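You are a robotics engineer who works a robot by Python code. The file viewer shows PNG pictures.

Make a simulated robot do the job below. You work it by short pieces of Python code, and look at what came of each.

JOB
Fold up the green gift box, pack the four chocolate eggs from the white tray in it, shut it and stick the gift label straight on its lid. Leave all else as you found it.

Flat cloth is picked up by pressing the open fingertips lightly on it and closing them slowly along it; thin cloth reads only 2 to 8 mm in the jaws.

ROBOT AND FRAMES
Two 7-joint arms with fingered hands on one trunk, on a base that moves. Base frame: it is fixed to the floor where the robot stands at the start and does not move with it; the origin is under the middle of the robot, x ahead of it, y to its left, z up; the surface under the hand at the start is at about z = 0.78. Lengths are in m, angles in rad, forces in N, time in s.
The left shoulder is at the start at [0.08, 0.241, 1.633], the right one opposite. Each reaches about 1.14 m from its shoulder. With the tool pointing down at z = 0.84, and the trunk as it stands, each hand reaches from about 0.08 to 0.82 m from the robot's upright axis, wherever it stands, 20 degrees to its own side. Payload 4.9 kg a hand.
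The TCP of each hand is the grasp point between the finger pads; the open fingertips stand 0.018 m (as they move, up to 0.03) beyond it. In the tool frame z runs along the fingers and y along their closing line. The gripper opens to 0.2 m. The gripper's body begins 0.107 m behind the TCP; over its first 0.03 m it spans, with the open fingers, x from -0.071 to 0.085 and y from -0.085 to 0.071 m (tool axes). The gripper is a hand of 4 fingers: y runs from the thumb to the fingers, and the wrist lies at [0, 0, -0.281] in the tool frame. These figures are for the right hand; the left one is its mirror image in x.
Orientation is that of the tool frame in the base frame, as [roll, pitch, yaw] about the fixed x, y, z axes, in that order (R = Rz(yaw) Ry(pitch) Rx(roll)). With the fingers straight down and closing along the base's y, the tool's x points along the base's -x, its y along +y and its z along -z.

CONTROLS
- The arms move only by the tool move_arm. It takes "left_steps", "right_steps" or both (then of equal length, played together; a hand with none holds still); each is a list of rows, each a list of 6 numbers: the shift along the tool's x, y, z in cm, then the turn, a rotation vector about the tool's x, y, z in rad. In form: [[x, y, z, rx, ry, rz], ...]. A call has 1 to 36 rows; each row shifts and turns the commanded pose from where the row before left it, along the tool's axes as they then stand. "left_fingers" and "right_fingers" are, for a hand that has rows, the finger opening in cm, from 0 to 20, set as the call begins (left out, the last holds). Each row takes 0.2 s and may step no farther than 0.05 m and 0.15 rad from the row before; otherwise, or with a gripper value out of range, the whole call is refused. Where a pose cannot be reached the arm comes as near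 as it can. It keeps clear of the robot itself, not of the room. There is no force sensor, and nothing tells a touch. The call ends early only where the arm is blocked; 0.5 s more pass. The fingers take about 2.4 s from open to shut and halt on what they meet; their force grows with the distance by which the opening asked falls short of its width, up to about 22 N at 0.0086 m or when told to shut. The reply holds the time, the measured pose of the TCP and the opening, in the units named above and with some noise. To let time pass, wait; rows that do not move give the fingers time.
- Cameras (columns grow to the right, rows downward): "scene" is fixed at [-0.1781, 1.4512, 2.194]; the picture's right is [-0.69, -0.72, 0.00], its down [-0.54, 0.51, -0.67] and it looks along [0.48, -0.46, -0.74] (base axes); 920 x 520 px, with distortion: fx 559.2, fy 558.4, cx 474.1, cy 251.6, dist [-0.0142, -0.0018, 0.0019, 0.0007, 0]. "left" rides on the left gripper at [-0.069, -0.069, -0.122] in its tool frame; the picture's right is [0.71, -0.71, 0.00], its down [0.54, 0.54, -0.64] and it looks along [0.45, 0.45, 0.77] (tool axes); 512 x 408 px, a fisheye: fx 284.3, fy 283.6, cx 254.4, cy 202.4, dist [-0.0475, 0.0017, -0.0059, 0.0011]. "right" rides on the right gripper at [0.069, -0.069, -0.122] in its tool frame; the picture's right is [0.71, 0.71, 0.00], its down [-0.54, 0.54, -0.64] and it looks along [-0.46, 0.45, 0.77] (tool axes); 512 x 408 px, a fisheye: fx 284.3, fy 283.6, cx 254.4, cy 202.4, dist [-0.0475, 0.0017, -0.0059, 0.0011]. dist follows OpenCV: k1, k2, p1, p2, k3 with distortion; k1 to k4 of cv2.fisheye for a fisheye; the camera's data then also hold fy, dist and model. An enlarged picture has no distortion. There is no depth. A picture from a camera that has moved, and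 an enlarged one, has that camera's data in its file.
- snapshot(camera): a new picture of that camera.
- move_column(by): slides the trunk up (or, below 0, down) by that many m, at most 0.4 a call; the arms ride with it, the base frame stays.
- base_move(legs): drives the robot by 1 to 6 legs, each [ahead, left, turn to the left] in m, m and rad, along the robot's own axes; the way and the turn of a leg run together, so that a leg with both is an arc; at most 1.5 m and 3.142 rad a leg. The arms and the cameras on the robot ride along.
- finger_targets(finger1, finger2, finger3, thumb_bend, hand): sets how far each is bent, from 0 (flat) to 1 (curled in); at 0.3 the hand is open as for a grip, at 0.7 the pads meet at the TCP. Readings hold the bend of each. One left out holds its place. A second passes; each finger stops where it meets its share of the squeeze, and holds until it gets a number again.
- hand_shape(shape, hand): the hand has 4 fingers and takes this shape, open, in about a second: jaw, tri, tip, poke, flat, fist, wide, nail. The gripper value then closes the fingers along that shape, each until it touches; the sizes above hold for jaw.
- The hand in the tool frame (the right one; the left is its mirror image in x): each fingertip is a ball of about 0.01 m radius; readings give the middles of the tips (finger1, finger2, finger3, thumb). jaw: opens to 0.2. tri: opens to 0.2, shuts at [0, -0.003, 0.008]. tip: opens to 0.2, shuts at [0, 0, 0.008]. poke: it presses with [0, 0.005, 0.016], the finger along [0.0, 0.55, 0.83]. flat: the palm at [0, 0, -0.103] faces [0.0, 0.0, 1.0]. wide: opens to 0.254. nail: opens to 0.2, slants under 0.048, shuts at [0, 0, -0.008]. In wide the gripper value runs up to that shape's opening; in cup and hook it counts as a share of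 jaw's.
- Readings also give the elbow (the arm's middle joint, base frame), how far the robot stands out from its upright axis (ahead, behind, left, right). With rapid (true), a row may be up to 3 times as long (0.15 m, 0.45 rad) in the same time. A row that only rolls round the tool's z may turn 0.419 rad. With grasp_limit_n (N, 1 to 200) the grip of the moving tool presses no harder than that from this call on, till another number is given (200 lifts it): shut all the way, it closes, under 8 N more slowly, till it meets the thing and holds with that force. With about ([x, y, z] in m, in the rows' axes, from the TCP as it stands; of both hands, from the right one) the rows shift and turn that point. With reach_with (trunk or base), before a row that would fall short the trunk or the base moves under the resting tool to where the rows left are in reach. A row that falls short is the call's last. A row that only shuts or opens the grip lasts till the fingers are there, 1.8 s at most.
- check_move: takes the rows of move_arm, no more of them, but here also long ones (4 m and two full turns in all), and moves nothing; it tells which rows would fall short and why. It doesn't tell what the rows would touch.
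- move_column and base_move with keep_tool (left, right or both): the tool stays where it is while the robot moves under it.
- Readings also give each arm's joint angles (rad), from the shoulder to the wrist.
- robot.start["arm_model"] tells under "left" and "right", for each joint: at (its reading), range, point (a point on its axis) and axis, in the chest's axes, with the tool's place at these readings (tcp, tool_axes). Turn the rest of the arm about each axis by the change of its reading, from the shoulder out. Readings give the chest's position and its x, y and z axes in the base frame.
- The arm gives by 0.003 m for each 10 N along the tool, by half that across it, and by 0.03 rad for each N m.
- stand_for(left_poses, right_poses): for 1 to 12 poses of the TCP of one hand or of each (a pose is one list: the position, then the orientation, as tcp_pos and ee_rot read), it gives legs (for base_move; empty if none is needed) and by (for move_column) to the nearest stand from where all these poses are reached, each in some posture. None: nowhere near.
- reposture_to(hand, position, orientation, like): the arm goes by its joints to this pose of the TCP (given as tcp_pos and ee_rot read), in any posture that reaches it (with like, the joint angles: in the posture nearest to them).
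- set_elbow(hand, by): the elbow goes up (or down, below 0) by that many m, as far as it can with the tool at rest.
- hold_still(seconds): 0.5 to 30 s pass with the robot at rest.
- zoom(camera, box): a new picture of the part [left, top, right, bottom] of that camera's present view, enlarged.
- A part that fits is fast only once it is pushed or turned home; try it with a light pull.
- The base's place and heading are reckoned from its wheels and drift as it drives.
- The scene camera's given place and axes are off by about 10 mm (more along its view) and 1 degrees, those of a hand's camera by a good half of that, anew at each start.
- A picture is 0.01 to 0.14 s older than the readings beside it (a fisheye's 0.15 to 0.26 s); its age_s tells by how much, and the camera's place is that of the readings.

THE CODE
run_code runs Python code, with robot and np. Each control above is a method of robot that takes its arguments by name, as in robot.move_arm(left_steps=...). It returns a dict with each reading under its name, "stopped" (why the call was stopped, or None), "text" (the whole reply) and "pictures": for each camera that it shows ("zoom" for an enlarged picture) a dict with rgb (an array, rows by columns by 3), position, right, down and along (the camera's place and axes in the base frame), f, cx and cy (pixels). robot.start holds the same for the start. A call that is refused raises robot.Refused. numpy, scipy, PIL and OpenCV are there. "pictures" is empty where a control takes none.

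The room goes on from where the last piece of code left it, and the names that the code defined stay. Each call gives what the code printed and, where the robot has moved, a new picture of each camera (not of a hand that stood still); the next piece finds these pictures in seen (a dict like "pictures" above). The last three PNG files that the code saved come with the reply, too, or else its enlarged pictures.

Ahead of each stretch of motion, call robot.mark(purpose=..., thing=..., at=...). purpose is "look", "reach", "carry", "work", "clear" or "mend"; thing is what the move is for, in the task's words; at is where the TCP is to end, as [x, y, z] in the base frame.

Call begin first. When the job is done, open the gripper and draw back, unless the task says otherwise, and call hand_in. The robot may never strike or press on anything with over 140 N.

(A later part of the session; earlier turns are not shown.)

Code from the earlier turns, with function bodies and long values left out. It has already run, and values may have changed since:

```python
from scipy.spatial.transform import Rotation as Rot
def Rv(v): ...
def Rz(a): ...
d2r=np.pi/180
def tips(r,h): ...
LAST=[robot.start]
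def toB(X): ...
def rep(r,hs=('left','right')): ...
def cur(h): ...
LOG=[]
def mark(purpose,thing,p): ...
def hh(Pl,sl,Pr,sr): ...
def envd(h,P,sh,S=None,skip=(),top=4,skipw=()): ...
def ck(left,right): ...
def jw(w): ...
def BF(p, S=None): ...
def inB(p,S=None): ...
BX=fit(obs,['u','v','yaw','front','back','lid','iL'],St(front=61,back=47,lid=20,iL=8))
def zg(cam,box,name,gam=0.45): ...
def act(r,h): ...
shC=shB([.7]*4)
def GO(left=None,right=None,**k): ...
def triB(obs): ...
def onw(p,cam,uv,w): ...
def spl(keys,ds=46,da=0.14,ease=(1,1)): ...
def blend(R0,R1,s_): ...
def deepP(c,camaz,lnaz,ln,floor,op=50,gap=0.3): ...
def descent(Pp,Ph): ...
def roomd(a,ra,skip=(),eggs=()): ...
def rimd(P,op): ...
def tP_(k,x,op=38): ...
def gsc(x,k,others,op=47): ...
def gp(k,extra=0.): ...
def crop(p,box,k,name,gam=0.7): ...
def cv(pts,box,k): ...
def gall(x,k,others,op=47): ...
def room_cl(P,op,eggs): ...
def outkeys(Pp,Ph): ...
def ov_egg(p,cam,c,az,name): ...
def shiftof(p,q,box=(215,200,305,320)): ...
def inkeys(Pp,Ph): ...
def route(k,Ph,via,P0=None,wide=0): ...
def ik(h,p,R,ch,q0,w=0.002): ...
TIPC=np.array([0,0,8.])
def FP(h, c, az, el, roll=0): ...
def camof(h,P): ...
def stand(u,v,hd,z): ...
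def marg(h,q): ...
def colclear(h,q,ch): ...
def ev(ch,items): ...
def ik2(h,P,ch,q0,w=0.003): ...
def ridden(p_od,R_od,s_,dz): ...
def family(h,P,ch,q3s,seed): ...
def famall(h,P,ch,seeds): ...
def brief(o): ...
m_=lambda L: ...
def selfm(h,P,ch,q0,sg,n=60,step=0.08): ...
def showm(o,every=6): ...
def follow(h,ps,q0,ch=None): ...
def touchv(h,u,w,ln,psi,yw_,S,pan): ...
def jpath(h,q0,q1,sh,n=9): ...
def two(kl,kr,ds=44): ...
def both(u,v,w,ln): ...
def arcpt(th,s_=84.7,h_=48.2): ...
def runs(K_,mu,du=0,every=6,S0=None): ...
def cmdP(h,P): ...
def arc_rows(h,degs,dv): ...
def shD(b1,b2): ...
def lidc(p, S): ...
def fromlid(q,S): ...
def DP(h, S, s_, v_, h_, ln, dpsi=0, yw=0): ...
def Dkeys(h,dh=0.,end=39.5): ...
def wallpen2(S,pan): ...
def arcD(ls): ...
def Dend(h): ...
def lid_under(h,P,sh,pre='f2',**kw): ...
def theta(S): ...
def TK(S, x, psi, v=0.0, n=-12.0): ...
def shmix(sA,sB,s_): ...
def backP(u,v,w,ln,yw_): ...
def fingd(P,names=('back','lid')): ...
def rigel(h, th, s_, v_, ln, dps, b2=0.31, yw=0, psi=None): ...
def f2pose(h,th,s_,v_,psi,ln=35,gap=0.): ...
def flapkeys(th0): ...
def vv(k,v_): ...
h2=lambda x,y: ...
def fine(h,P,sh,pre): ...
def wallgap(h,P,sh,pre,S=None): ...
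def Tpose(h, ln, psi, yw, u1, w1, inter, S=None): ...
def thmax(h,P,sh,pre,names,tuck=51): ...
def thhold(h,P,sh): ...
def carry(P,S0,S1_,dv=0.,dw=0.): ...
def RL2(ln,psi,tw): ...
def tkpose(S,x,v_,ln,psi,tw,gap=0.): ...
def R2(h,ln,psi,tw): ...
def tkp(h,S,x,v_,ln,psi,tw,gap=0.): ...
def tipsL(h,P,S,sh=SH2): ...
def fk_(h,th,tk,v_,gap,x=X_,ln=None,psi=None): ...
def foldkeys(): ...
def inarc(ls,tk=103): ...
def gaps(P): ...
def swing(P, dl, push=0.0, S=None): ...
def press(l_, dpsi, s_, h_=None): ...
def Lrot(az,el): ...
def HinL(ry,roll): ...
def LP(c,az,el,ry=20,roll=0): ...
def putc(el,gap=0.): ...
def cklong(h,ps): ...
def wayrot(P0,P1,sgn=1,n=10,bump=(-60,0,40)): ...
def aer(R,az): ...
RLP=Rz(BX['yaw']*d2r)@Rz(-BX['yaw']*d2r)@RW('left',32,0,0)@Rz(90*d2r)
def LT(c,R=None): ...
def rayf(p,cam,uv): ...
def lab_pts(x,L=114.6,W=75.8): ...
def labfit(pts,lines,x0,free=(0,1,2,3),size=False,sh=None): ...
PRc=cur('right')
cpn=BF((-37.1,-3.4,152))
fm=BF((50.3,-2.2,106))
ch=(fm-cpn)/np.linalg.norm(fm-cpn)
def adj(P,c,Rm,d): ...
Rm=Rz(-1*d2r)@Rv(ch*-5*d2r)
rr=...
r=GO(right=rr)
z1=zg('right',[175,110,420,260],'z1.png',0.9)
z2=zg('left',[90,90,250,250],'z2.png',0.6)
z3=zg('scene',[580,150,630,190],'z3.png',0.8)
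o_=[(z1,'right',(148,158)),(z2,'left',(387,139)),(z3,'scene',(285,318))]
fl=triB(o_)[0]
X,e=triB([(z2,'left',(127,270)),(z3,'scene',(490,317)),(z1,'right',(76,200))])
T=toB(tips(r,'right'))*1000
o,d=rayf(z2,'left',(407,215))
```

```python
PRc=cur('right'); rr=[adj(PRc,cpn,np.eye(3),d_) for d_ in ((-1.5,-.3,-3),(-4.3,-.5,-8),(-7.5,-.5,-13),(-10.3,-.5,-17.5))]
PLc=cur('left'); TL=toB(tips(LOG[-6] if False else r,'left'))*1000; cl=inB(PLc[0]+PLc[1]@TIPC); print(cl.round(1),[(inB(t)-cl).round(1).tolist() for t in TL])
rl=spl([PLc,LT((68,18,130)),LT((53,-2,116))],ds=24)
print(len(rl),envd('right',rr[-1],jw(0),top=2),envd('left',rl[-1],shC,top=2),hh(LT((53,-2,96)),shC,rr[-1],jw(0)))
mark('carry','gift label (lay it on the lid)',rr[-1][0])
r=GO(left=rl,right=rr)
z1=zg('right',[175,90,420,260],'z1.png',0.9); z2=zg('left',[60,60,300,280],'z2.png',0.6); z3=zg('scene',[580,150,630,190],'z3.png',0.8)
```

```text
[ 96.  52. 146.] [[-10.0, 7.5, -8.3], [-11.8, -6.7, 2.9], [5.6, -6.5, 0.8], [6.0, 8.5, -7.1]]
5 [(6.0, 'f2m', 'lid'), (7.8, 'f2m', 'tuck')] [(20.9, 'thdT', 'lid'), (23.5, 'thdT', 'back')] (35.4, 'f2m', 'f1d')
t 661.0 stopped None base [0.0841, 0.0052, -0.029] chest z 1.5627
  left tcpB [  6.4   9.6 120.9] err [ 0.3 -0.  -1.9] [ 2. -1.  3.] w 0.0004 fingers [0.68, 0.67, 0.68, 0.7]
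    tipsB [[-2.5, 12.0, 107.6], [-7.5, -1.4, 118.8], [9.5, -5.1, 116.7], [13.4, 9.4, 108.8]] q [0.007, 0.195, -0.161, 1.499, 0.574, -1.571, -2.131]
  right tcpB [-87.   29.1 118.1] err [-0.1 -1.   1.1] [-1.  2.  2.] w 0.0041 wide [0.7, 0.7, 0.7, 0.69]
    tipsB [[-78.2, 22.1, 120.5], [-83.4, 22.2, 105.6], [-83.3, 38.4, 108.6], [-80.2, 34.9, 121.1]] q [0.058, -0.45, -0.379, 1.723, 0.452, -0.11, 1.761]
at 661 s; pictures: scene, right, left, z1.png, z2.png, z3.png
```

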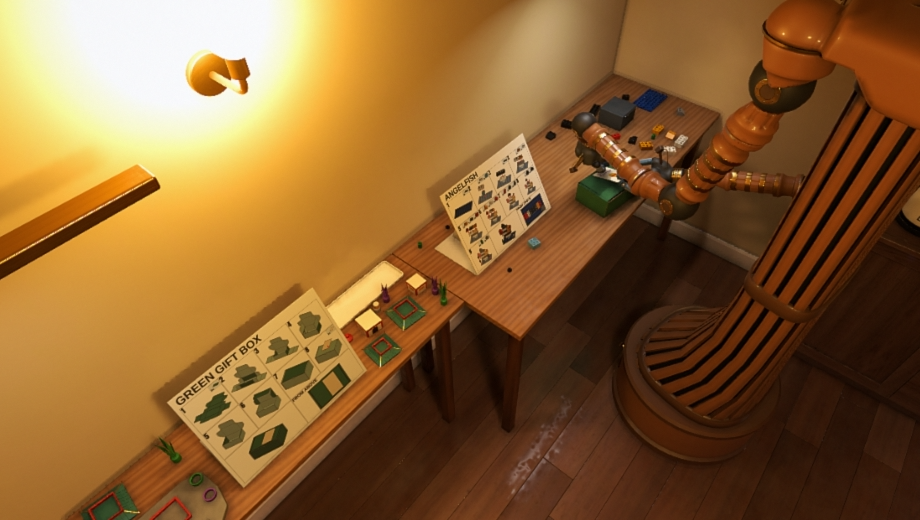

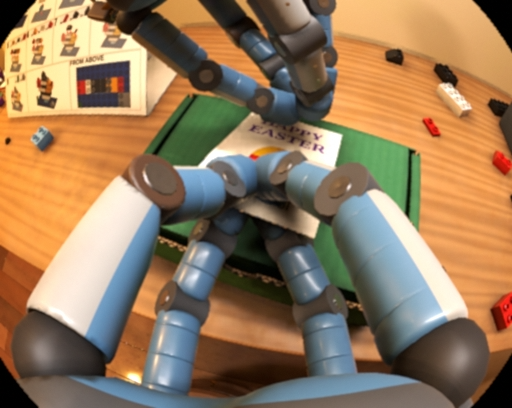

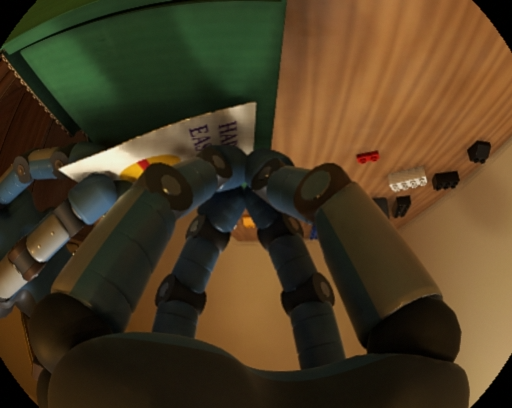

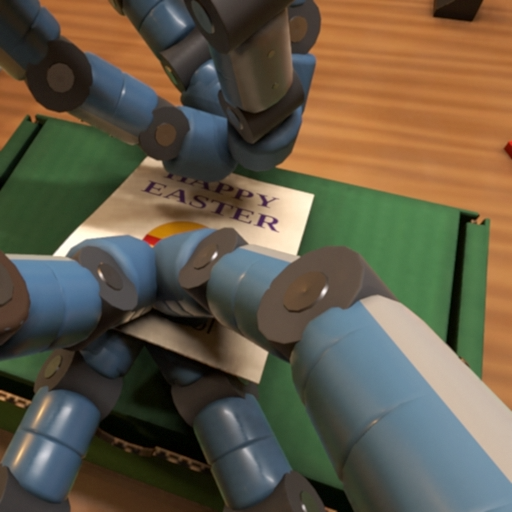

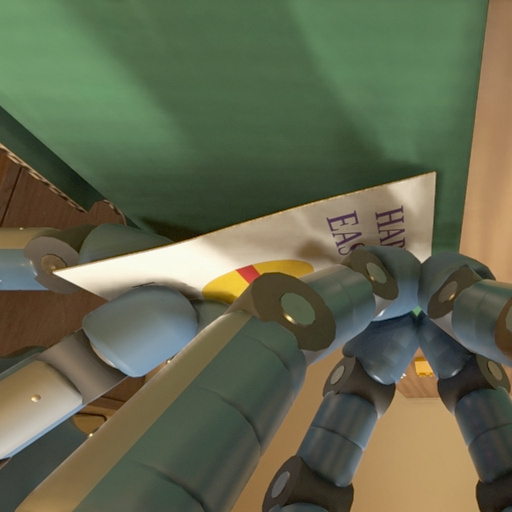

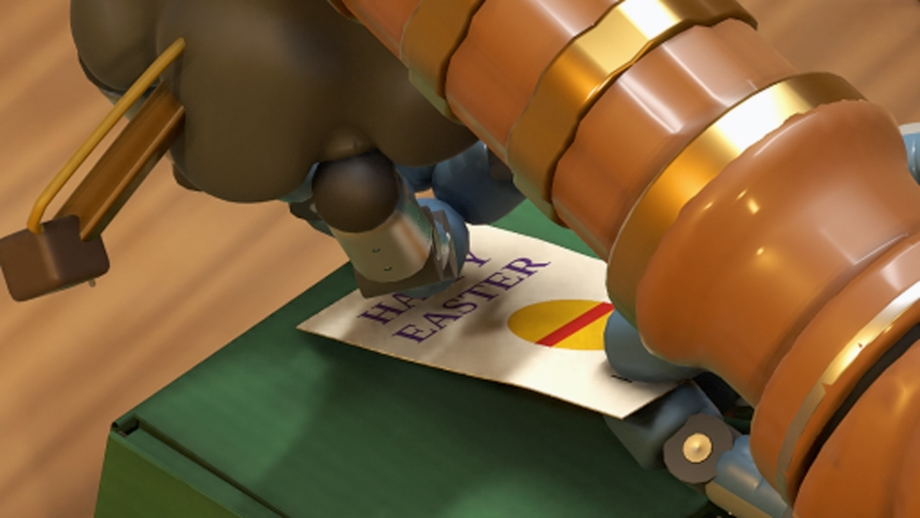

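```python
rep(LAST[0])
z1=zg('right',[56,0,456,320],'z1.png',0.7)
z2=zg('left',[56,0,456,320],'z2.png',0.7)
z3=zg('scene',[560,120,660,200],'z3.png',0.8)
print(z1['rgb'].shape,z2['rgb'].shape,z3['rgb'].shape)
```

```text
t 661.0 stopped None base [0.0841, 0.0052, -0.029] chest z 1.5627
  left tcpB [  6.4   9.6 120.9] err [ 0.3 -0.  -1.9] [ 2. -1.  3.] w 0.0004 fingers [0.68, 0.67, 0.68, 0.7]
    tipsB [[-2.5, 12.0, 107.6], [-7.5, -1.4, 118.8], [9.5, -5.1, 116.7], [13.4, 9.4, 108.8]] q [0.007, 0.195, -0.161, 1.499, 0.574, -1.571, -2.131]
  right tcpB [-87.   29.1 118.1] err [-0.1 -1.   1.1] [-1.  2.  2.] w 0.0041 wide [0.7, 0.7, 0.7, 0.69]
    tipsB [[-78.2, 22.1, 120.5], [-83.4, 22.2, 105.6], [-83.3, 38.4, 108.6], [-80.2, 34.9, 121.1]] q [0.058, -0.45, -0.379, 1.723, 0.452, -0.11, 1.761]
(512, 512, 3) (512, 512, 3) (518, 920, 3)
at 661 s; pictures: z1.png, z2.png, z3.png
```

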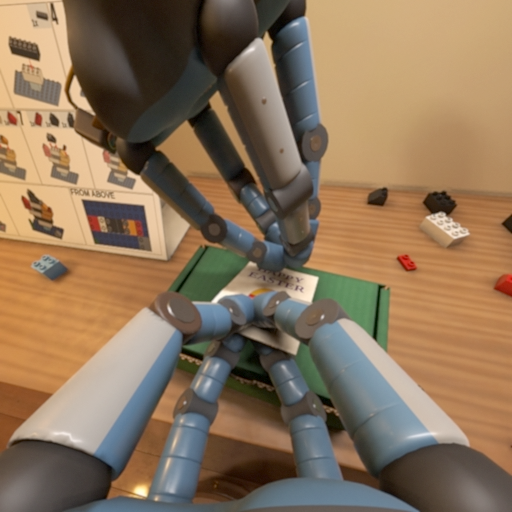

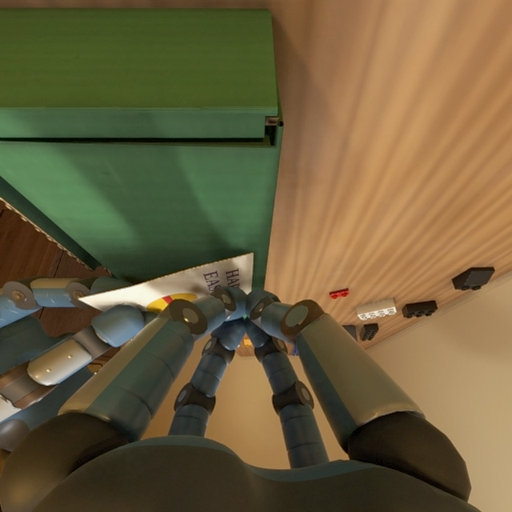

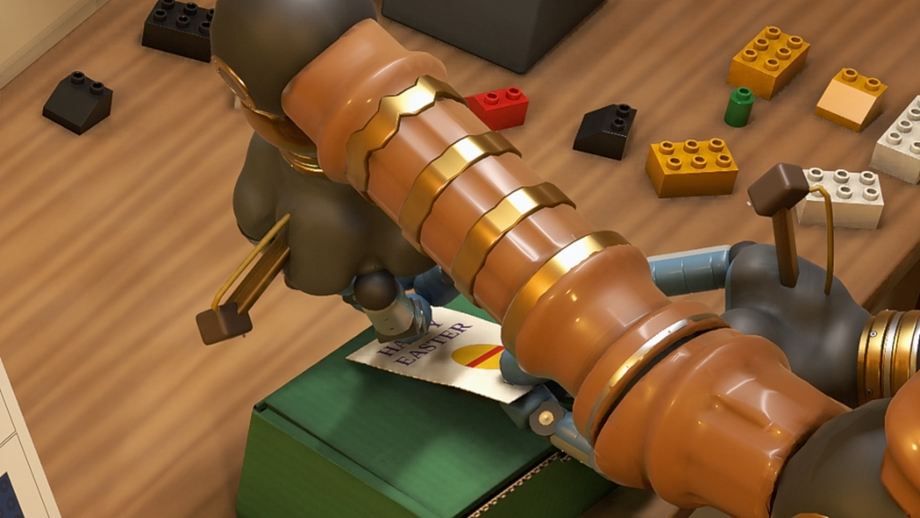

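```python
z1=zg('right',[190,130,350,260],'z1.png',0.7)
z2=zg('left',[110,70,290,230],'z2.png',0.7)
z3=zg('scene',[575,150,650,205],'z3.png',0.8)
print(z1['rgb'].shape,z2['rgb'].shape,z3['rgb'].shape)
```

```text
(512, 512, 3) (512, 512, 3) (518, 920, 3)
at 661 s; pictures: z1.png, z2.png, z3.png
```

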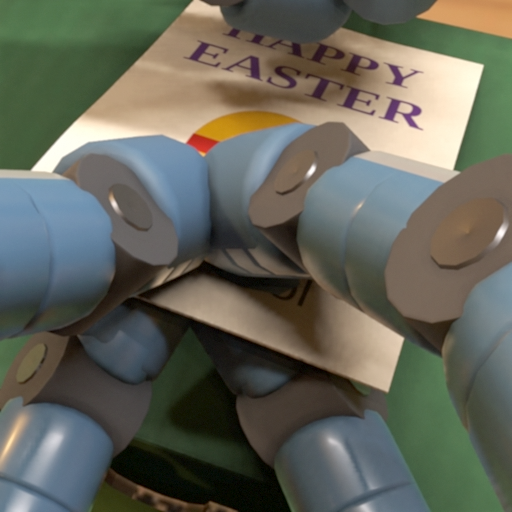

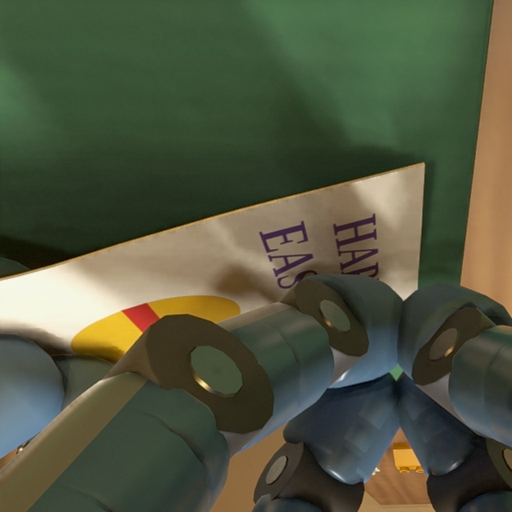

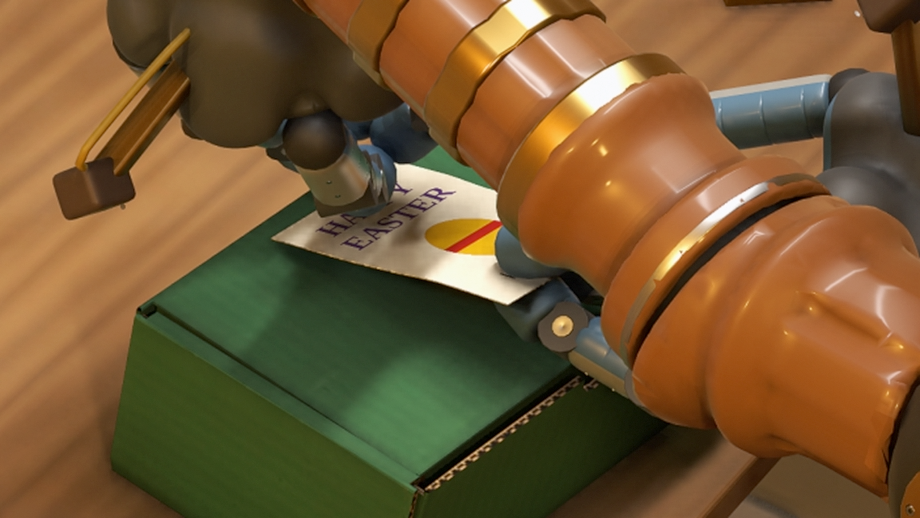

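```python
for nm,p,cam,uv in [('fr',z1,'right',(483,65)),('fl?',z1,'right',(193,1)),('fl',z2,'left',(425,163)),('far edge',z2,'left',(418,288)),('lid far',z2,'left',(492,2)),('lid far',z2,'left',(461,281)),('lid far R',z1,'right',(420,17)),('lid far R',z1,'right',(511,37)),('fl',z3,'scene',(271,239)),('lid fl',z3,'scene',(153,303)),('lid nl',z3,'scene',(415,479))]:
    print(nm,cam,inB(onw(p,cam,uv,81.5)).round(1))
X,e=triB([(z2,'left',(425,163)),(z3,'scene',(271,239)),(z1,'right',(193,1))]); print(inB(X).round(1),e)
print(inB(onw(z3,'scene',(508,304),116)).round(1), inB(onw(z1,'right',(389,392),118)).round(1))
```

```text
fr right [ 58.  -38.   81.5]
fl? right [56.8 40.2 81.5]
fl left [60.  33.9 81.5]
far edge left [ 58.7 -19.4  81.5]
lid far left [69.9 71.5 81.5]
lid far left [ 70.7 -15.3  81.5]
lid far R right [ 69.8 -19.1  81.5]
lid far R right [ 69.9 -42.9  81.5]
fl scene [59.8 37.1 81.5]
lid fl scene [ 66.  100.4  81.5]
lid nl scene [-65.4 104.9  81.5]
[58.3 39.  83.3] [2.4, 0.3, 2.6]
[-47.4  36.6 116. ] [-53.  -36.8 118. ]
at 661 s; pictures: none, as the robot has not moved
```

```python
P=LT((51,-2,98.5))
mark('work','gift label',P[0])
r=GO(left=[LT((51.5,-2,108)),LT((51,-2,102)),P,P])
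rep(r)
print(inB(toB(tips(r,'left'))*1000).round(1))
z1=zg('right',[150,110,370,290],'z1.png',0.7)
z2=zg('left',[60,40,310,250],'z2.png',0.7)
z3=zg('scene',[575,150,650,205],'z3.png',0.8)
```

```text
t 662.3 stopped None base [0.0842, 0.0052, -0.029] chest z 1.5626
  left tcpB [  5.6  12.2 104.9] err [ 1.4  2.1 -0.4] [ 2. -1.  5.] w 0.0003 fingers [0.68, 0.67, 0.68, 0.7]
    tipsB [[-3.4, 13.9, 93.1], [-8.8, 0.4, 101.9], [8.7, -2.5, 100.7], [11.6, 10.5, 92.7]] q [0.009, 0.19, -0.161, 1.466, 0.576, -1.541, -2.154]
t 662.3 stopped None base [0.0842, 0.0052, -0.029] chest z 1.5626
  left tcpB [  5.6  12.2 104.9] err [ 1.4  2.1 -0.4] [ 2. -1.  5.] w 0.0003 fingers [0.68, 0.67, 0.68, 0.7]
    tipsB [[-3.4, 13.9, 93.1], [-8.8, 0.4, 101.9], [8.7, -2.5, 100.7], [11.6, 10.5, 92.7]] q [0.009, 0.19, -0.161, 1.466, 0.576, -1.541, -2.154]
  right tcpB [-86.5  29.  117.8] err [ 0.4 -1.   0.8] [-3.  3.  3.] w 0.004 wide [0.7, 0.7, 0.7, 0.69]
    tipsB [[-77.7, 22.1, 120.2], [-82.9, 23.7, 106.2], [-82.8, 38.4, 108.3], [-80.2, 35.6, 120.4]] q [0.061, -0.449, -0.38, 1.721, 0.45, -0.112, 1.761]
[[ 42.8   4.2  93.1]
 [ 40.6 -10.1 101.9]
 [ 58.4  -9.  100.7]
 [ 58.2   4.3  92.7]]
at 662 s; pictures: scene, left, z1.png, z2.png, z3.png
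```

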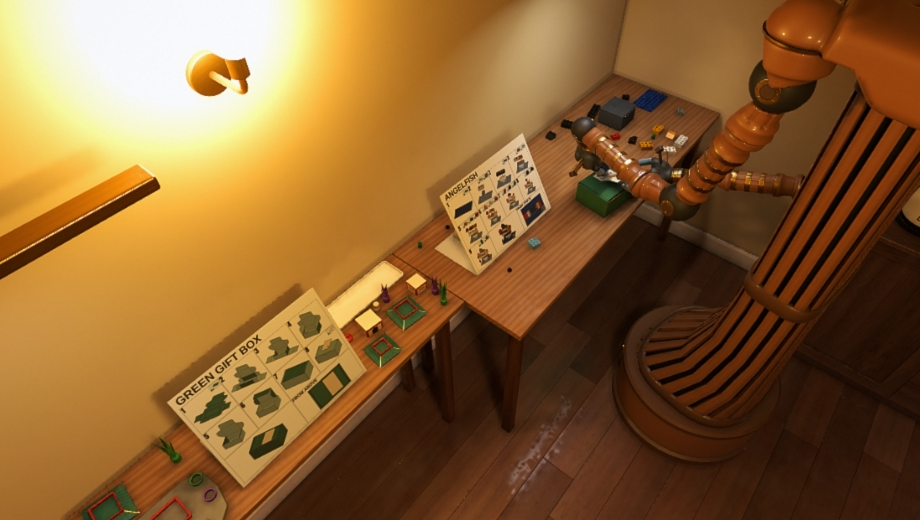

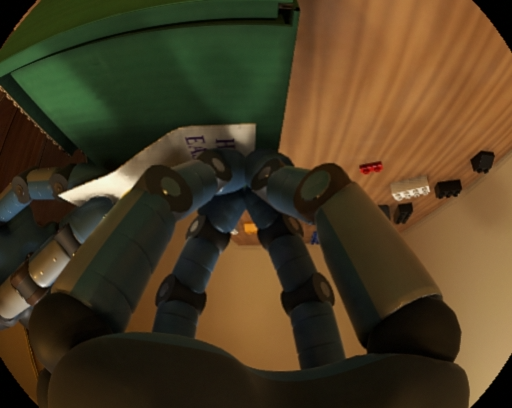

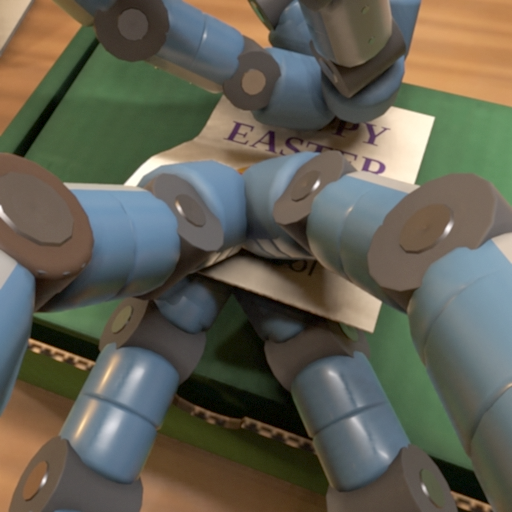

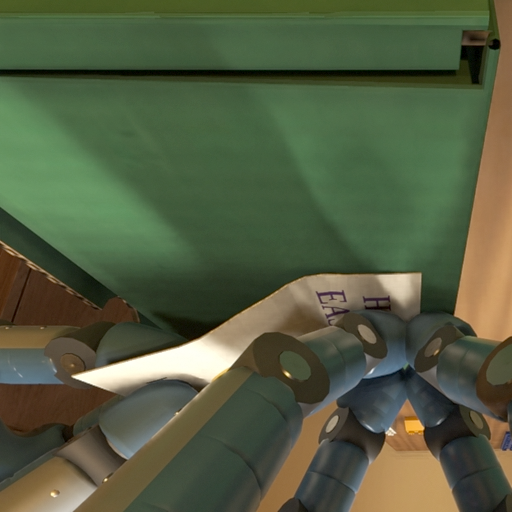

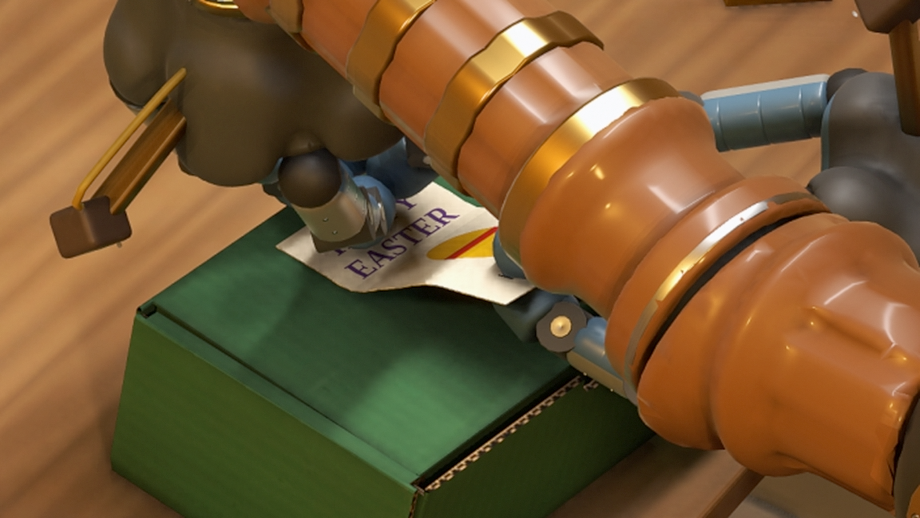

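```python
for nm,p,cam,uv in [('fr',z1,'right',(434,116)),('r edge',z1,'right',(416,183)),('l edge',z1,'right',(222,96)),('l edge',z1,'right',(200,135)),('fl',z2,'left',(420,272)),('l edge',z2,'left',(322,274)),('far edge',z2,'left',(421,311)),('lid far',z2,'left',(482,90)),('lid far',z2,'left',(455,313)),('lid left',z2,'left',(0,77)),('lid left',z2,'left',(470,87)),('lid far R',z1,'right',(402,82)),('lid far R',z1,'right',(511,107)),('fl',z3,'scene',(276,245)),('l',z3,'scene',(345,289)),('lid fl',z3,'scene',(153,303)),('lid nl',z3,'scene',(415,479))]:
    print(nm,cam,inB(onw(p,cam,uv,81.5)).round(1))
Pr=cur('right'); Pl=cur('left')
print(inB(toB(tips(r,'right'))*1000).round(1))
for op in (0,6,10,14,20):
    for d in [(0,0,0),(-10,0,0),(-20,0,0),(-30,0,3),(-45,0,10)]:
        P=adj(Pr,cpn,np.eye(3),d); print(op,d,envd('right',P,jw(op),top=2))
print(np.round(Rz(-BX['yaw']*d2r)@Pr[1],2))
```

```text
fr right [ 57.1 -38.1  81.5]
r edge right [ 25.1 -38.6  81.5]
l edge right [41.9 38.7 81.5]
l edge right [21.3 39.2 81.5]
fl left [55.6 38.6 81.5]
l edge left [23.3 37.2 81.5]
far edge left [56.3 12.6 81.5]
lid far left [66.8 97.6 81.5]
lid far left [69.6 11.  81.5]
lid left left [-22.1  99.4  81.5]
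lid left left [64.5 98.2 81.5]
lid far R right [ 70.2 -23.3  81.5]
lid far R right [ 70.2 -63.5  81.5]
fl scene [56.2 38.4 81.5]
l scene [21.3 39.1 81.5]
lid fl scene [ 66.  100.4  81.5]
lid nl scene [-65.4 104.9  81.5]
[[-31.4  -4.8 120.2]
 [-36.8  -4.4 106.2]
 [-40.1   9.9 108.3]
 [-36.9   7.8 120.4]]
0 (0, 0, 0) [(6.0, 'f2m', 'lid'), (7.8, 'f2m', 'tuck')]
0 (-10, 0, 0) [(6.0, 'f2m', 'lid'), (7.5, 'f2m', 'tuck')]
0 (-20, 0, 0) [(8.5, 'f2m', 'front'), (9.5, 'f2m', 'lid')]
0 (-30, 0, 3) [(14.6, 'f2m', 'front'), (16.5, 'f2d', 'lid')]
0 (-45, 0, 10) [(27.4, 'f2d', 'front'), (29.9, 'f2d', 'lid')]
6 (0, 0, 0) [(4.0, 'f2m', 'lid'), (5.6, 'f2m', 'tuck')]
6 (-10, 0, 0) [(4.1, 'f2m', 'lid'), (5.5, 'f2m', 'tuck')]
6 (-20, 0, 0) [(6.7, 'f2m', 'front'), (7.7, 'f2d', 'lid')]
6 (-30, 0, 3) [(13.0, 'f2m', 'front'), (14.6, 'f2d', 'lid')]
6 (-45, 0, 10) [(25.6, 'f2d', 'front'), (28.3, 'f2d', 'lid')]
10 (0, 0, 0) [(2.7, 'f2m', 'lid'), (4.2, 'f2m', 'tuck')]
10 (-10, 0, 0) [(2.9, 'f2m', 'lid'), (4.2, 'f2m', 'tuck')]
10 (-20, 0, 0) [(5.4, 'f2m', 'front'), (6.5, 'f2d', 'lid')]
10 (-30, 0, 3) [(11.9, 'f2m', 'front'), (13.3, 'f2d', 'lid')]
10 (-45, 0, 10) [(24.4, 'f2d', 'front'), (27.3, 'f2d', 'lid')]
14 (0, 0, 0) [(1.3, 'f2m', 'lid'), (2.8, 'f2m', 'tuck')]
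14 (-10, 0, 0) [(1.6, 'f2m', 'lid'), (3.0, 'f2m', 'tuck')]
14 (-20, 0, 0) [(4.1, 'f2m', 'front'), (5.3, 'f2d', 'lid')]
14 (-30, 0, 3) [(10.7, 'f2d', 'front'), (12.1, 'f2d', 'lid')]
14 (-45, 0, 10) [(23.2, 'f2d', 'front'), (26.3, 'f2d', 'lid')]
20 (0, 0, 0) [(-0.7, 'f2m', 'lid'), (0.8, 'f2m', 'tuck')]
20 (-10, 0, 0) [(-0.3, 'f2m', 'lid'), (1.0, 'f2m', 'tuck')]
20 (-20, 0, 0) [(2.3, 'f2m', 'front'), (3.5, 'f2d', 'lid')]
20 (-30, 0, 3) [(8.9, 'f2d', 'front'), (10.3, 'f2d', 'lid')]
20 (-45, 0, 10) [(21.4, 'f2d', 'front'), (24.7, 'f2dT', 'lid')]
[[ 0.48  0.    0.88]
 [-0.61 -0.72  0.34]
 [ 0.63 -0.69 -0.35]]
at 662 s; pictures: none, as the robot has not moved
```

```python
Pr=cur('right'); I3=np.eye(3)
for d in [(-60,-10,20),(-65,-25,35),(-70,-40,50),(-60,-60,60)]:
    P=adj(Pr,cpn,I3,d)
    print(d,[hh(LT((u,-2,w)),shC,P,jw(12)) for u,w in [(-42,98),(-42,112),(-20,112)]],ck(None,[adj(Pr,cpn,I3,(-40,0,3)),P]))
print(np.round(Rz(-BX['yaw']*d2r)@RLP,2))
print({k:v for k,v in r.items() if 'elbow' in k})
```

```text
(-60, -10, 20) [(-2.6, 'f2m', 'f1dT'), (-0.4, 'f2m', 'f1dT'), (20.5, 'f2m', 'f1dT')] every row is in reach
(-65, -25, 35) [(2.0, 'f2p', 'thdT'), (6.4, 'f2m', 'thdT'), (26.0, 'f2p', 'thdT')] every row is in reach
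(-70, -40, 50) [(15.6, 'f2p', 'thdT'), (13.7, 'f2p', 'thdT'), (32.5, 'f2p', 'thdT')] every row is in reach
(-60, -60, 60) [(28.6, 'f2p', 'thdT'), (24.5, 'f2p', 'thdT'), (36.7, 'f2p', 'thdT')] every row is in reach
[[ 0.71 -0.71 -0.  ]
 [-0.6  -0.6  -0.53]
 [ 0.37  0.37 -0.85]]
{'left_elbow': [0.297, 0.237, 1.1334], 'right_elbow': [0.0007, -0.2049, 1.1414]}
at 662 s; pictures: scene
```

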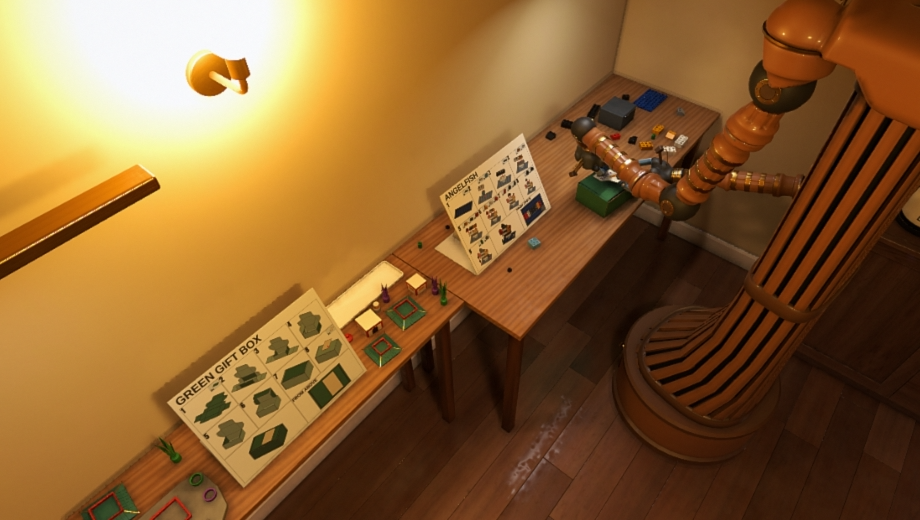

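```python
ds=[(0,0,1.5),(-4,0,2),(-12,0,2),(-24,0,2),(-38,-2,4),(-52,-12,12),(-64,-32,28),(-72,-54,46),(-75,-65,55)]
path=[adj(Pr,cpn,I3,d) for d in ds]
mark('clear','gift label',path[-1][0])
r=GO(right=path,rf=1.2)
rep(r)
z1=zg('right',[60,100,360,340],'z1.png',0.7)
z2=zg('left',[30,20,310,250],'z2.png',0.7)
z3=zg('scene',[575,150,650,205],'z3.png',0.8)
```

```text
t 664.6 stopped None base [0.0841, 0.0052, -0.029] chest z 1.5621
  right tcpB [-173.5  -18.5  170.8] err [ 1.3 -2.4 -1.2] [1. 4. 3.] w 0.0109 wide [0.69, 0.68, 0.68, 0.68]
    tipsB [[-161.3, -28.3, 174.1], [-170.2, -26.3, 156.2], [-171.2, -6.7, 158.5], [-166.1, -10.5, 175.9]] q [-0.161, -0.66, -0.154, 1.991, 0.532, -0.155, 1.745]
t 664.6 stopped None base [0.0841, 0.0052, -0.029] chest z 1.5621
  left tcpB [  5.8  11.9 104.5] err [ 1.7  1.8 -0.8] [ 2. -4.  4.] w 0.0002 fingers [0.68, 0.67, 0.68, 0.7]
    tipsB [[-2.8, 12.9, 91.9], [-8.6, 0.2, 101.4], [9.0, -2.8, 100.3], [11.8, 10.2, 92.3]] q [0.009, 0.19, -0.161, 1.464, 0.574, -1.539, -2.154]
  right tcpB [-173.5  -18.5  170.8] err [ 1.3 -2.4 -1.2] [1. 4. 3.] w 0.0109 wide [0.69, 0.68, 0.68, 0.68]
    tipsB [[-161.3, -28.3, 174.1], [-170.2, -26.3, 156.2], [-171.2, -6.7, 158.5], [-166.1, -10.5, 175.9]] q [-0.161, -0.66, -0.154, 1.991, 0.532, -0.155, 1.745]
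at 665 s; pictures: scene, right, z1.png, z2.png, z3.png
```

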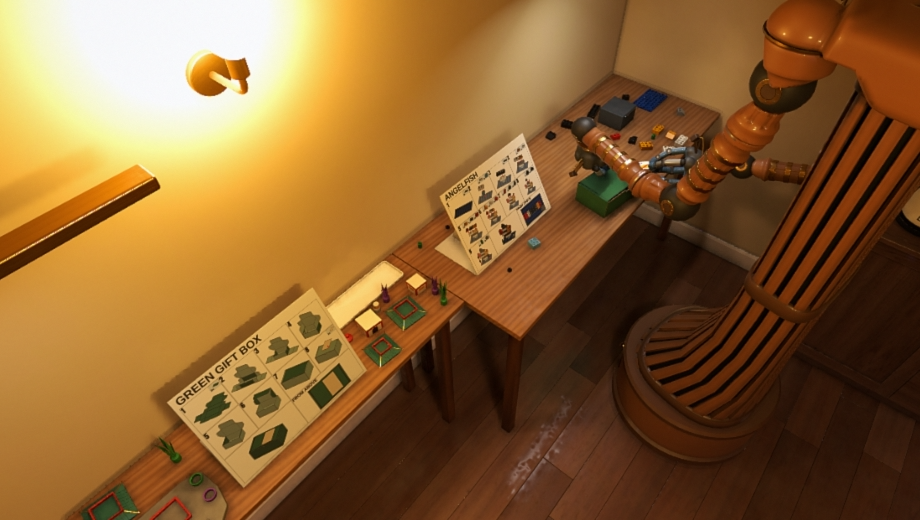

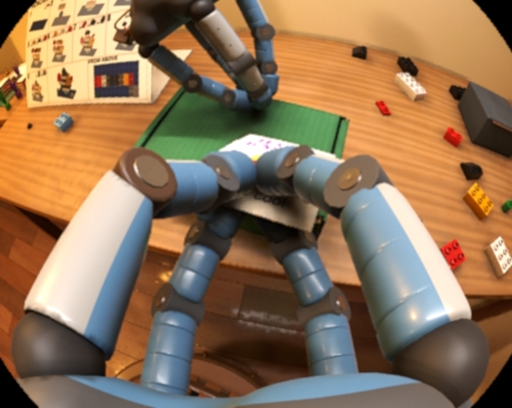

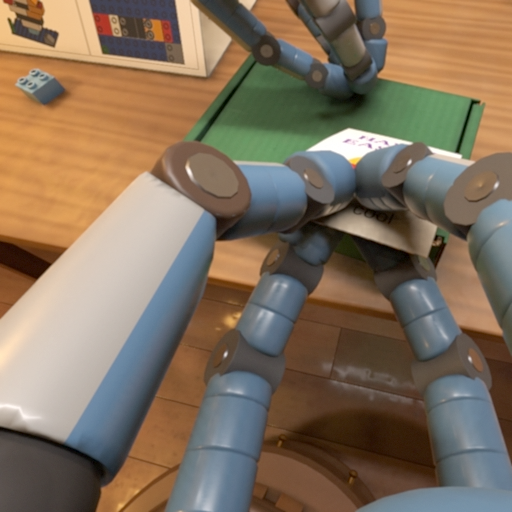

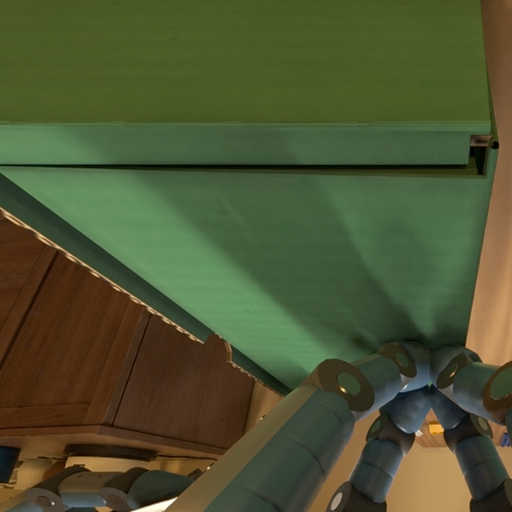

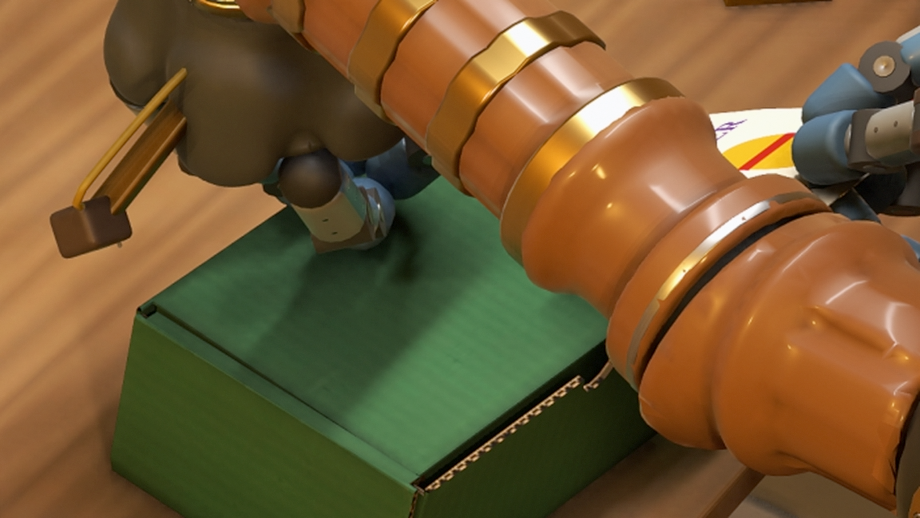

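```python
z1=zg('right',[190,110,370,260],'z1.png',0.8)
z2=zg('left',[0,130,200,330],'z2.png',0.7)
z3=zg('scene',[610,140,700,190],'z3.png',0.8)
print(inB(toB(tips(r,'right'))*1000).round(1))
```

```text
[[-101.3  -73.   174.1]
 [-110.4  -73.1  156.2]
 [-115.9  -54.2  158.5]
 [-110.   -56.7  175.9]]
at 665 s; pictures: z1.png, z2.png, z3.png
```

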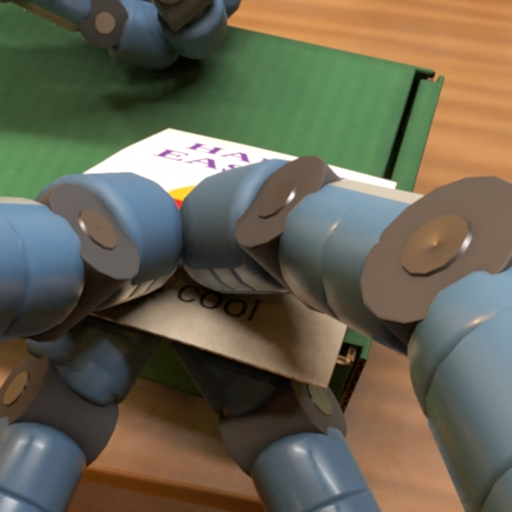

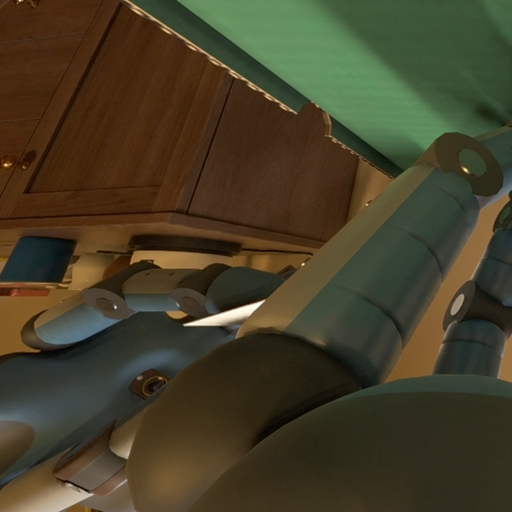

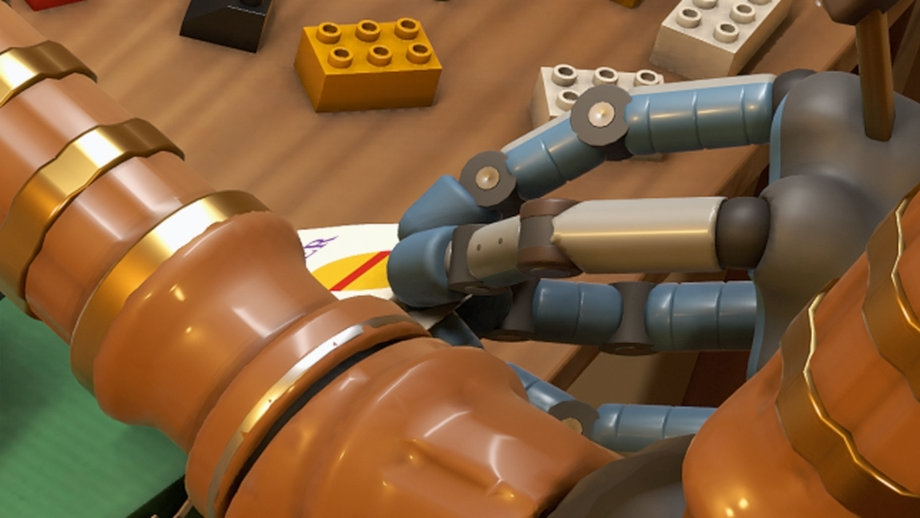

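```python
Pa=act(r,'right'); Pc=cur('right')
print('pinch cmd box',inB(Pc[0]+Pc[1]@TIPC).round(1),'act',inB(Pa[0]+Pa[1]@TIPC).round(1),'before',inB(Pr[0]+Pr[1]@TIPC).round(1))
for w in (166,169,171,174): print('nr',w,inB(onw(z1,'right',(328,386),w)).round(1))
for w in (120,125,130,135,140):
    a_=inB(onw(z1,'right',(168,128),w)); b_=inB(onw(z1,'right',(396,183),w)); print(w,a_.round(1),b_.round(1),np.linalg.norm(a_-b_).round(1))
print(inB(onw(z1,'right',(347,325),166)).round(1),inB(onw(z1,'right',(88,315),171)).round(1))
for el in (20,24,28):
  for w in (114,119,124):
    P=LP(BF((-32,2,w)),BX['yaw'],el)
    print(el,w,[envd('right',P,jw(op),top=1)[0][0] for op in (0,25,35,45)])
P=LP(BF((-36,2,114)),BX['yaw'],20); print(P[0]-Pr[0],Rot.from_matrix(P[1]@Pr[1].T).as_rotvec()/d2r)
```

```text
pinch cmd box [-110.2  -61.5  169.2] act [-108.4  -63.5  168. ] before [-35.2   3.5 114.2]
nr 166 [-121.1 -100.6  166. ]
nr 169 [-122.5 -100.5  169. ]
nr 171 [-123.4 -100.6  171. ]
nr 174 [-124.9 -100.5  174. ]
120 [-27.4 -28.5 120. ] [ -26.2 -103.3  120. ] 74.8
125 [-31.7 -30.4 125. ] [ -30.6 -103.1  125. ] 72.7
130 [-36.1 -32.4 130. ] [ -35. -103.  130.] 70.6
135 [-40.6 -34.4 135. ] [ -39.5 -102.8  135. ] 68.5
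140 [-44.9 -36.3 140. ] [ -43.9 -102.7  140. ] 66.4
[-106.6 -100.7  166. ] [-124.5  -51.3  171. ]
20 114 [3.4, -5.9, -9.1, -12.0]
20 119 [8.4, -0.9, -4.1, -7.2]
20 124 [13.4, 4.1, 0.9, -2.2]
24 114 [4.8, -3.9, -7.2, -10.1]
24 119 [9.8, 1.1, -2.2, -5.1]
24 124 [14.8, 6.1, 2.8, -0.1]
28 114 [6.2, -2.3, -5.5, -8.5]
28 119 [11.2, 2.7, -0.5, -3.5]
28 124 [16.2, 7.7, 4.5, 1.5]
[-1.21566221 -1.31480936 -0.44416578] [ 4.31234388 -0.98978749 -1.32905731]
at 665 s; pictures: none, as the robot has not moved
```

```python
def RPn(c): return adj(Pr,cpn,I3,np.array(c,float)-[-35.2,3.5,114.2])
keys=[cur('right'),RPn((-85,-32,158)),RPn((-55,-5,143)),RPn((-36,3,132)),RPn((-29.5,3.5,124)),RPn((-28,3.5,120))]
pr=spl(keys,ds=22,ease=(1,1))
pr=[cur('right')]+pr
pl=[LT((51,-2,106)),LT((51,-2,116)),LT((51,-2,121))]
print(len(pr),[inB(p[0]+p[1]@TIPC).round(0).tolist() for p in pr])
mark('mend','gift label',pr[-1][0])
r=GO(left=pl,right=pr,rf=0)
rep(r)
z1=zg('right',[170,110,370,280],'z1.png',0.7)
z2=zg('left',[60,40,310,250],'z2.png',0.7)
z3=zg('scene',[575,150,650,205],'z3.png',0.8)
```

```text
9 [[-110.0, -61.0, 169.0], [-106.0, -55.0, 167.0], [-97.0, -45.0, 164.0], [-84.0, -31.0, 158.0], [-72.0, -18.0, 152.0], [-57.0, -6.0, 144.0], [-41.0, 1.0, 136.0], [-31.0, 3.0, 127.0], [-28.0, 4.0, 120.0]]
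t 666.9 stopped None base [0.0841, 0.0052, -0.029] chest z 1.5643
  left tcpB [  6.   11.4 126.4] err [ 1.9  1.3 -1.4] [ 3. -3.  4.] w 0.0004 fingers [0.68, 0.67, 0.68, 0.7]
    tipsB [[-2.2, 13.6, 113.4], [-8.4, -0.3, 123.3], [9.1, -3.3, 122.1], [13.6, 10.8, 113.8]] q [0.009, 0.19, -0.162, 1.517, 0.574, -1.581, -2.126]
  right tcpB [-80.2  30.5 123.6] err [-0.3  2.2  0.8] [-2.  1.  2.] w 0.0037 wide [0.7, 0.7, 0.7, 0.69]
    tipsB [[-70.5, 23.4, 126.5], [-75.8, 24.6, 114.3], [-78.3, 39.8, 113.6], [-71.8, 38.7, 126.9]] q [0.089, -0.445, -0.398, 1.73, 0.463, -0.129, 1.742]
t 666.9 stopped None base [0.0841, 0.0052, -0.029] chest z 1.5643
  left tcpB [  6.   11.4 126.4] err [ 1.9  1.3 -1.4] [ 3. -3.  4.] w 0.0004 fingers [0.68, 0.67, 0.68, 0.7]
    tipsB [[-2.2, 13.6, 113.4], [-8.4, -0.3, 123.3], [9.1, -3.3, 122.1], [13.6, 10.8, 113.8]] q [0.009, 0.19, -0.162, 1.517, 0.574, -1.581, -2.126]
  right tcpB [-80.2  30.5 123.6] err [-0.3  2.2  0.8] [-2.  1.  2.] w 0.0037 wide [0.7, 0.7, 0.7, 0.69]
    tipsB [[-70.5, 23.4, 126.5], [-75.8, 24.6, 114.3], [-78.3, 39.8, 113.6], [-71.8, 38.7, 126.9]] q [0.089, -0.445, -0.398, 1.73, 0.463, -0.129, 1.742]
at 667 s; pictures: scene, right, left, z1.png, z2.png, z3.png
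```

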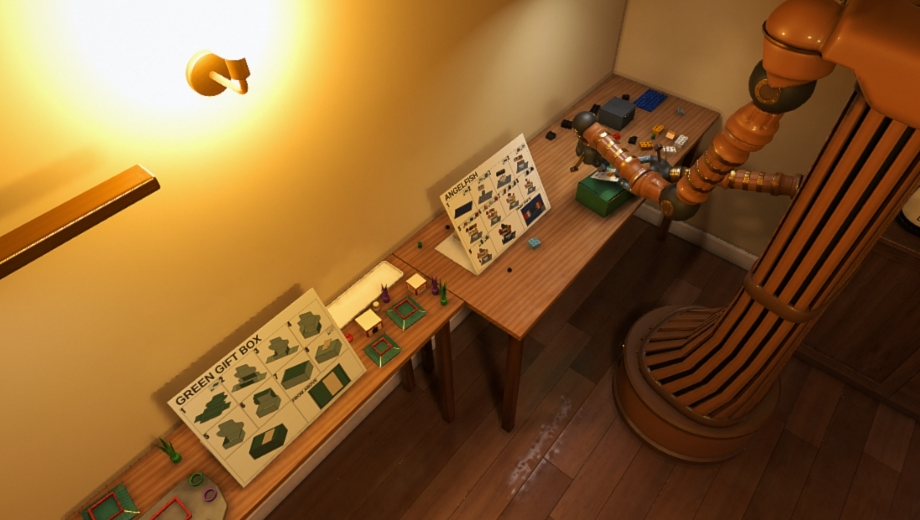

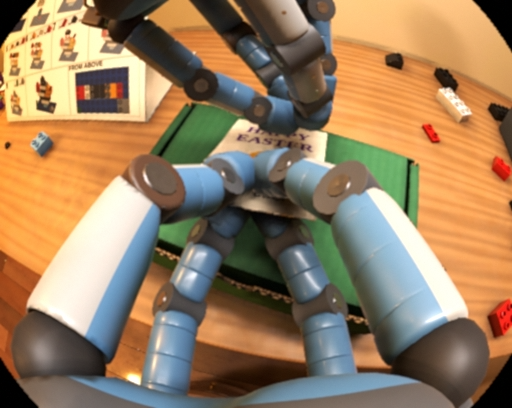

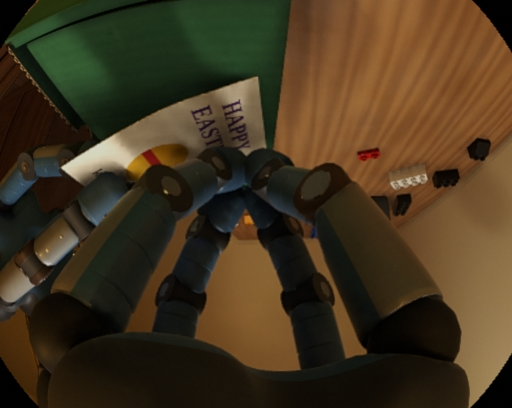

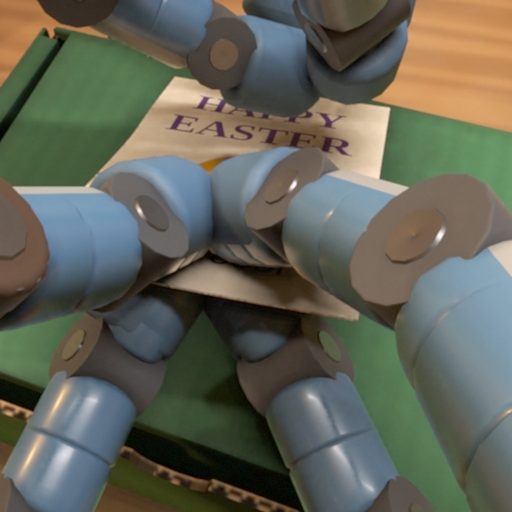

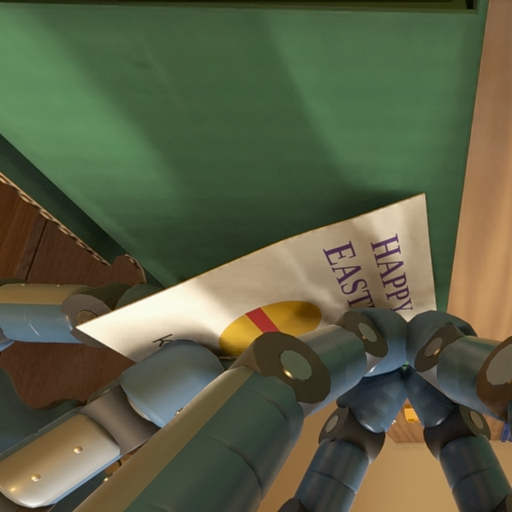

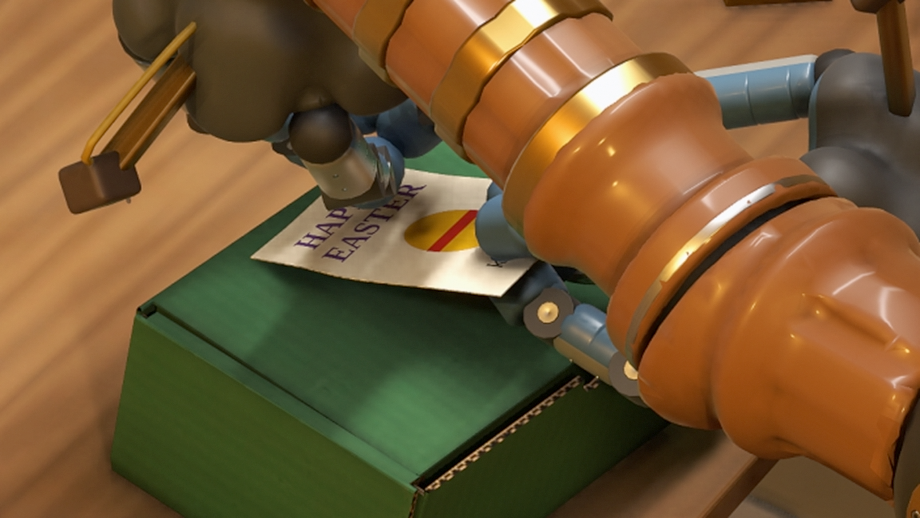

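```python
for nm,p,cam,uv in [('fr',z1,'right',(389,108)),('fl',z1,'right',(174,77)),('fl',z2,'left',(425,193)),('far edge',z2,'left',(435,308)),('lid far',z2,'left',(485,5)),('lid far',z2,'left',(448,310)),('lid far R',z1,'right',(392,106)),('lid far R',z1,'right',(511,131)),('fl',z3,'scene',(251,257))]:
    print(nm,cam,inB(onw(p,cam,uv,81.5)).round(1))
X,e=triB([(z2,'left',(425,193)),(z3,'scene',(251,257)),(z1,'right',(174,77))]); print('fl',inB(X).round(1),e)
X,e=triB([(z2,'left',(76,327)),(z3,'scene',(501,297))]); print('nl',inB(X).round(1),e)
for w in (118,122,126,130): print('nr',inB(onw(z1,'right',(358,319),w)).round(1),'nl',inB(onw(z2,'left',(76,327),w)).round(1),inB(onw(z3,'scene',(501,297),w)).round(1))
for w in (82,86,90,94): print('fr',inB(onw(z1,'right',(389,108),w)).round(1))
z4=zg('left',[200,50,310,170],'z4.png',0.7)
z5=zg('right',[220,100,350,200],'z5.png',0.7)
```

```text
fr right [ 69.9 -24.6  81.5]
fl right [60.5 51.6 81.5]
fl left [56.4 49.9 81.5]
far edge left [ 62.7 -21.6  81.5]
lid far left [67.4 98.6 81.5]
lid far left [ 69.1 -23.5  81.5]
lid far R right [ 71.1 -25.3  81.5]
lid far R right [ 72.4 -64.9  81.5]
fl scene [58.1 51.2 81.5]
fl [57.5 51.3 82.9] [1.1, 0.9, 1.4]
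nl [-47.4  42.6 123.8] [0.7, 0.7]
nr [-31.7 -33.9 118. ] nl [-58.7  29.8 118. ] [-44.3  37.5 118. ]
nr [-33.9 -33.8 122. ] nl [-51.4  37.7 122. ] [-46.7  41.7 122. ]
nr [-36.  -33.8 126. ] nl [-44.1  45.5 126. ] [-49.2  46.  126. ]
nr [-38.2 -33.7 130. ] nl [-36.8  53.4 130. ] [-51.5  50.3 130. ]
fr [ 69.4 -24.6  82. ]
fr [ 65.3 -24.7  86. ]
fr [ 61.3 -24.9  90. ]
fr [ 57.2 -25.1  94. ]
at 667 s; pictures: z4.png, z5.png
```

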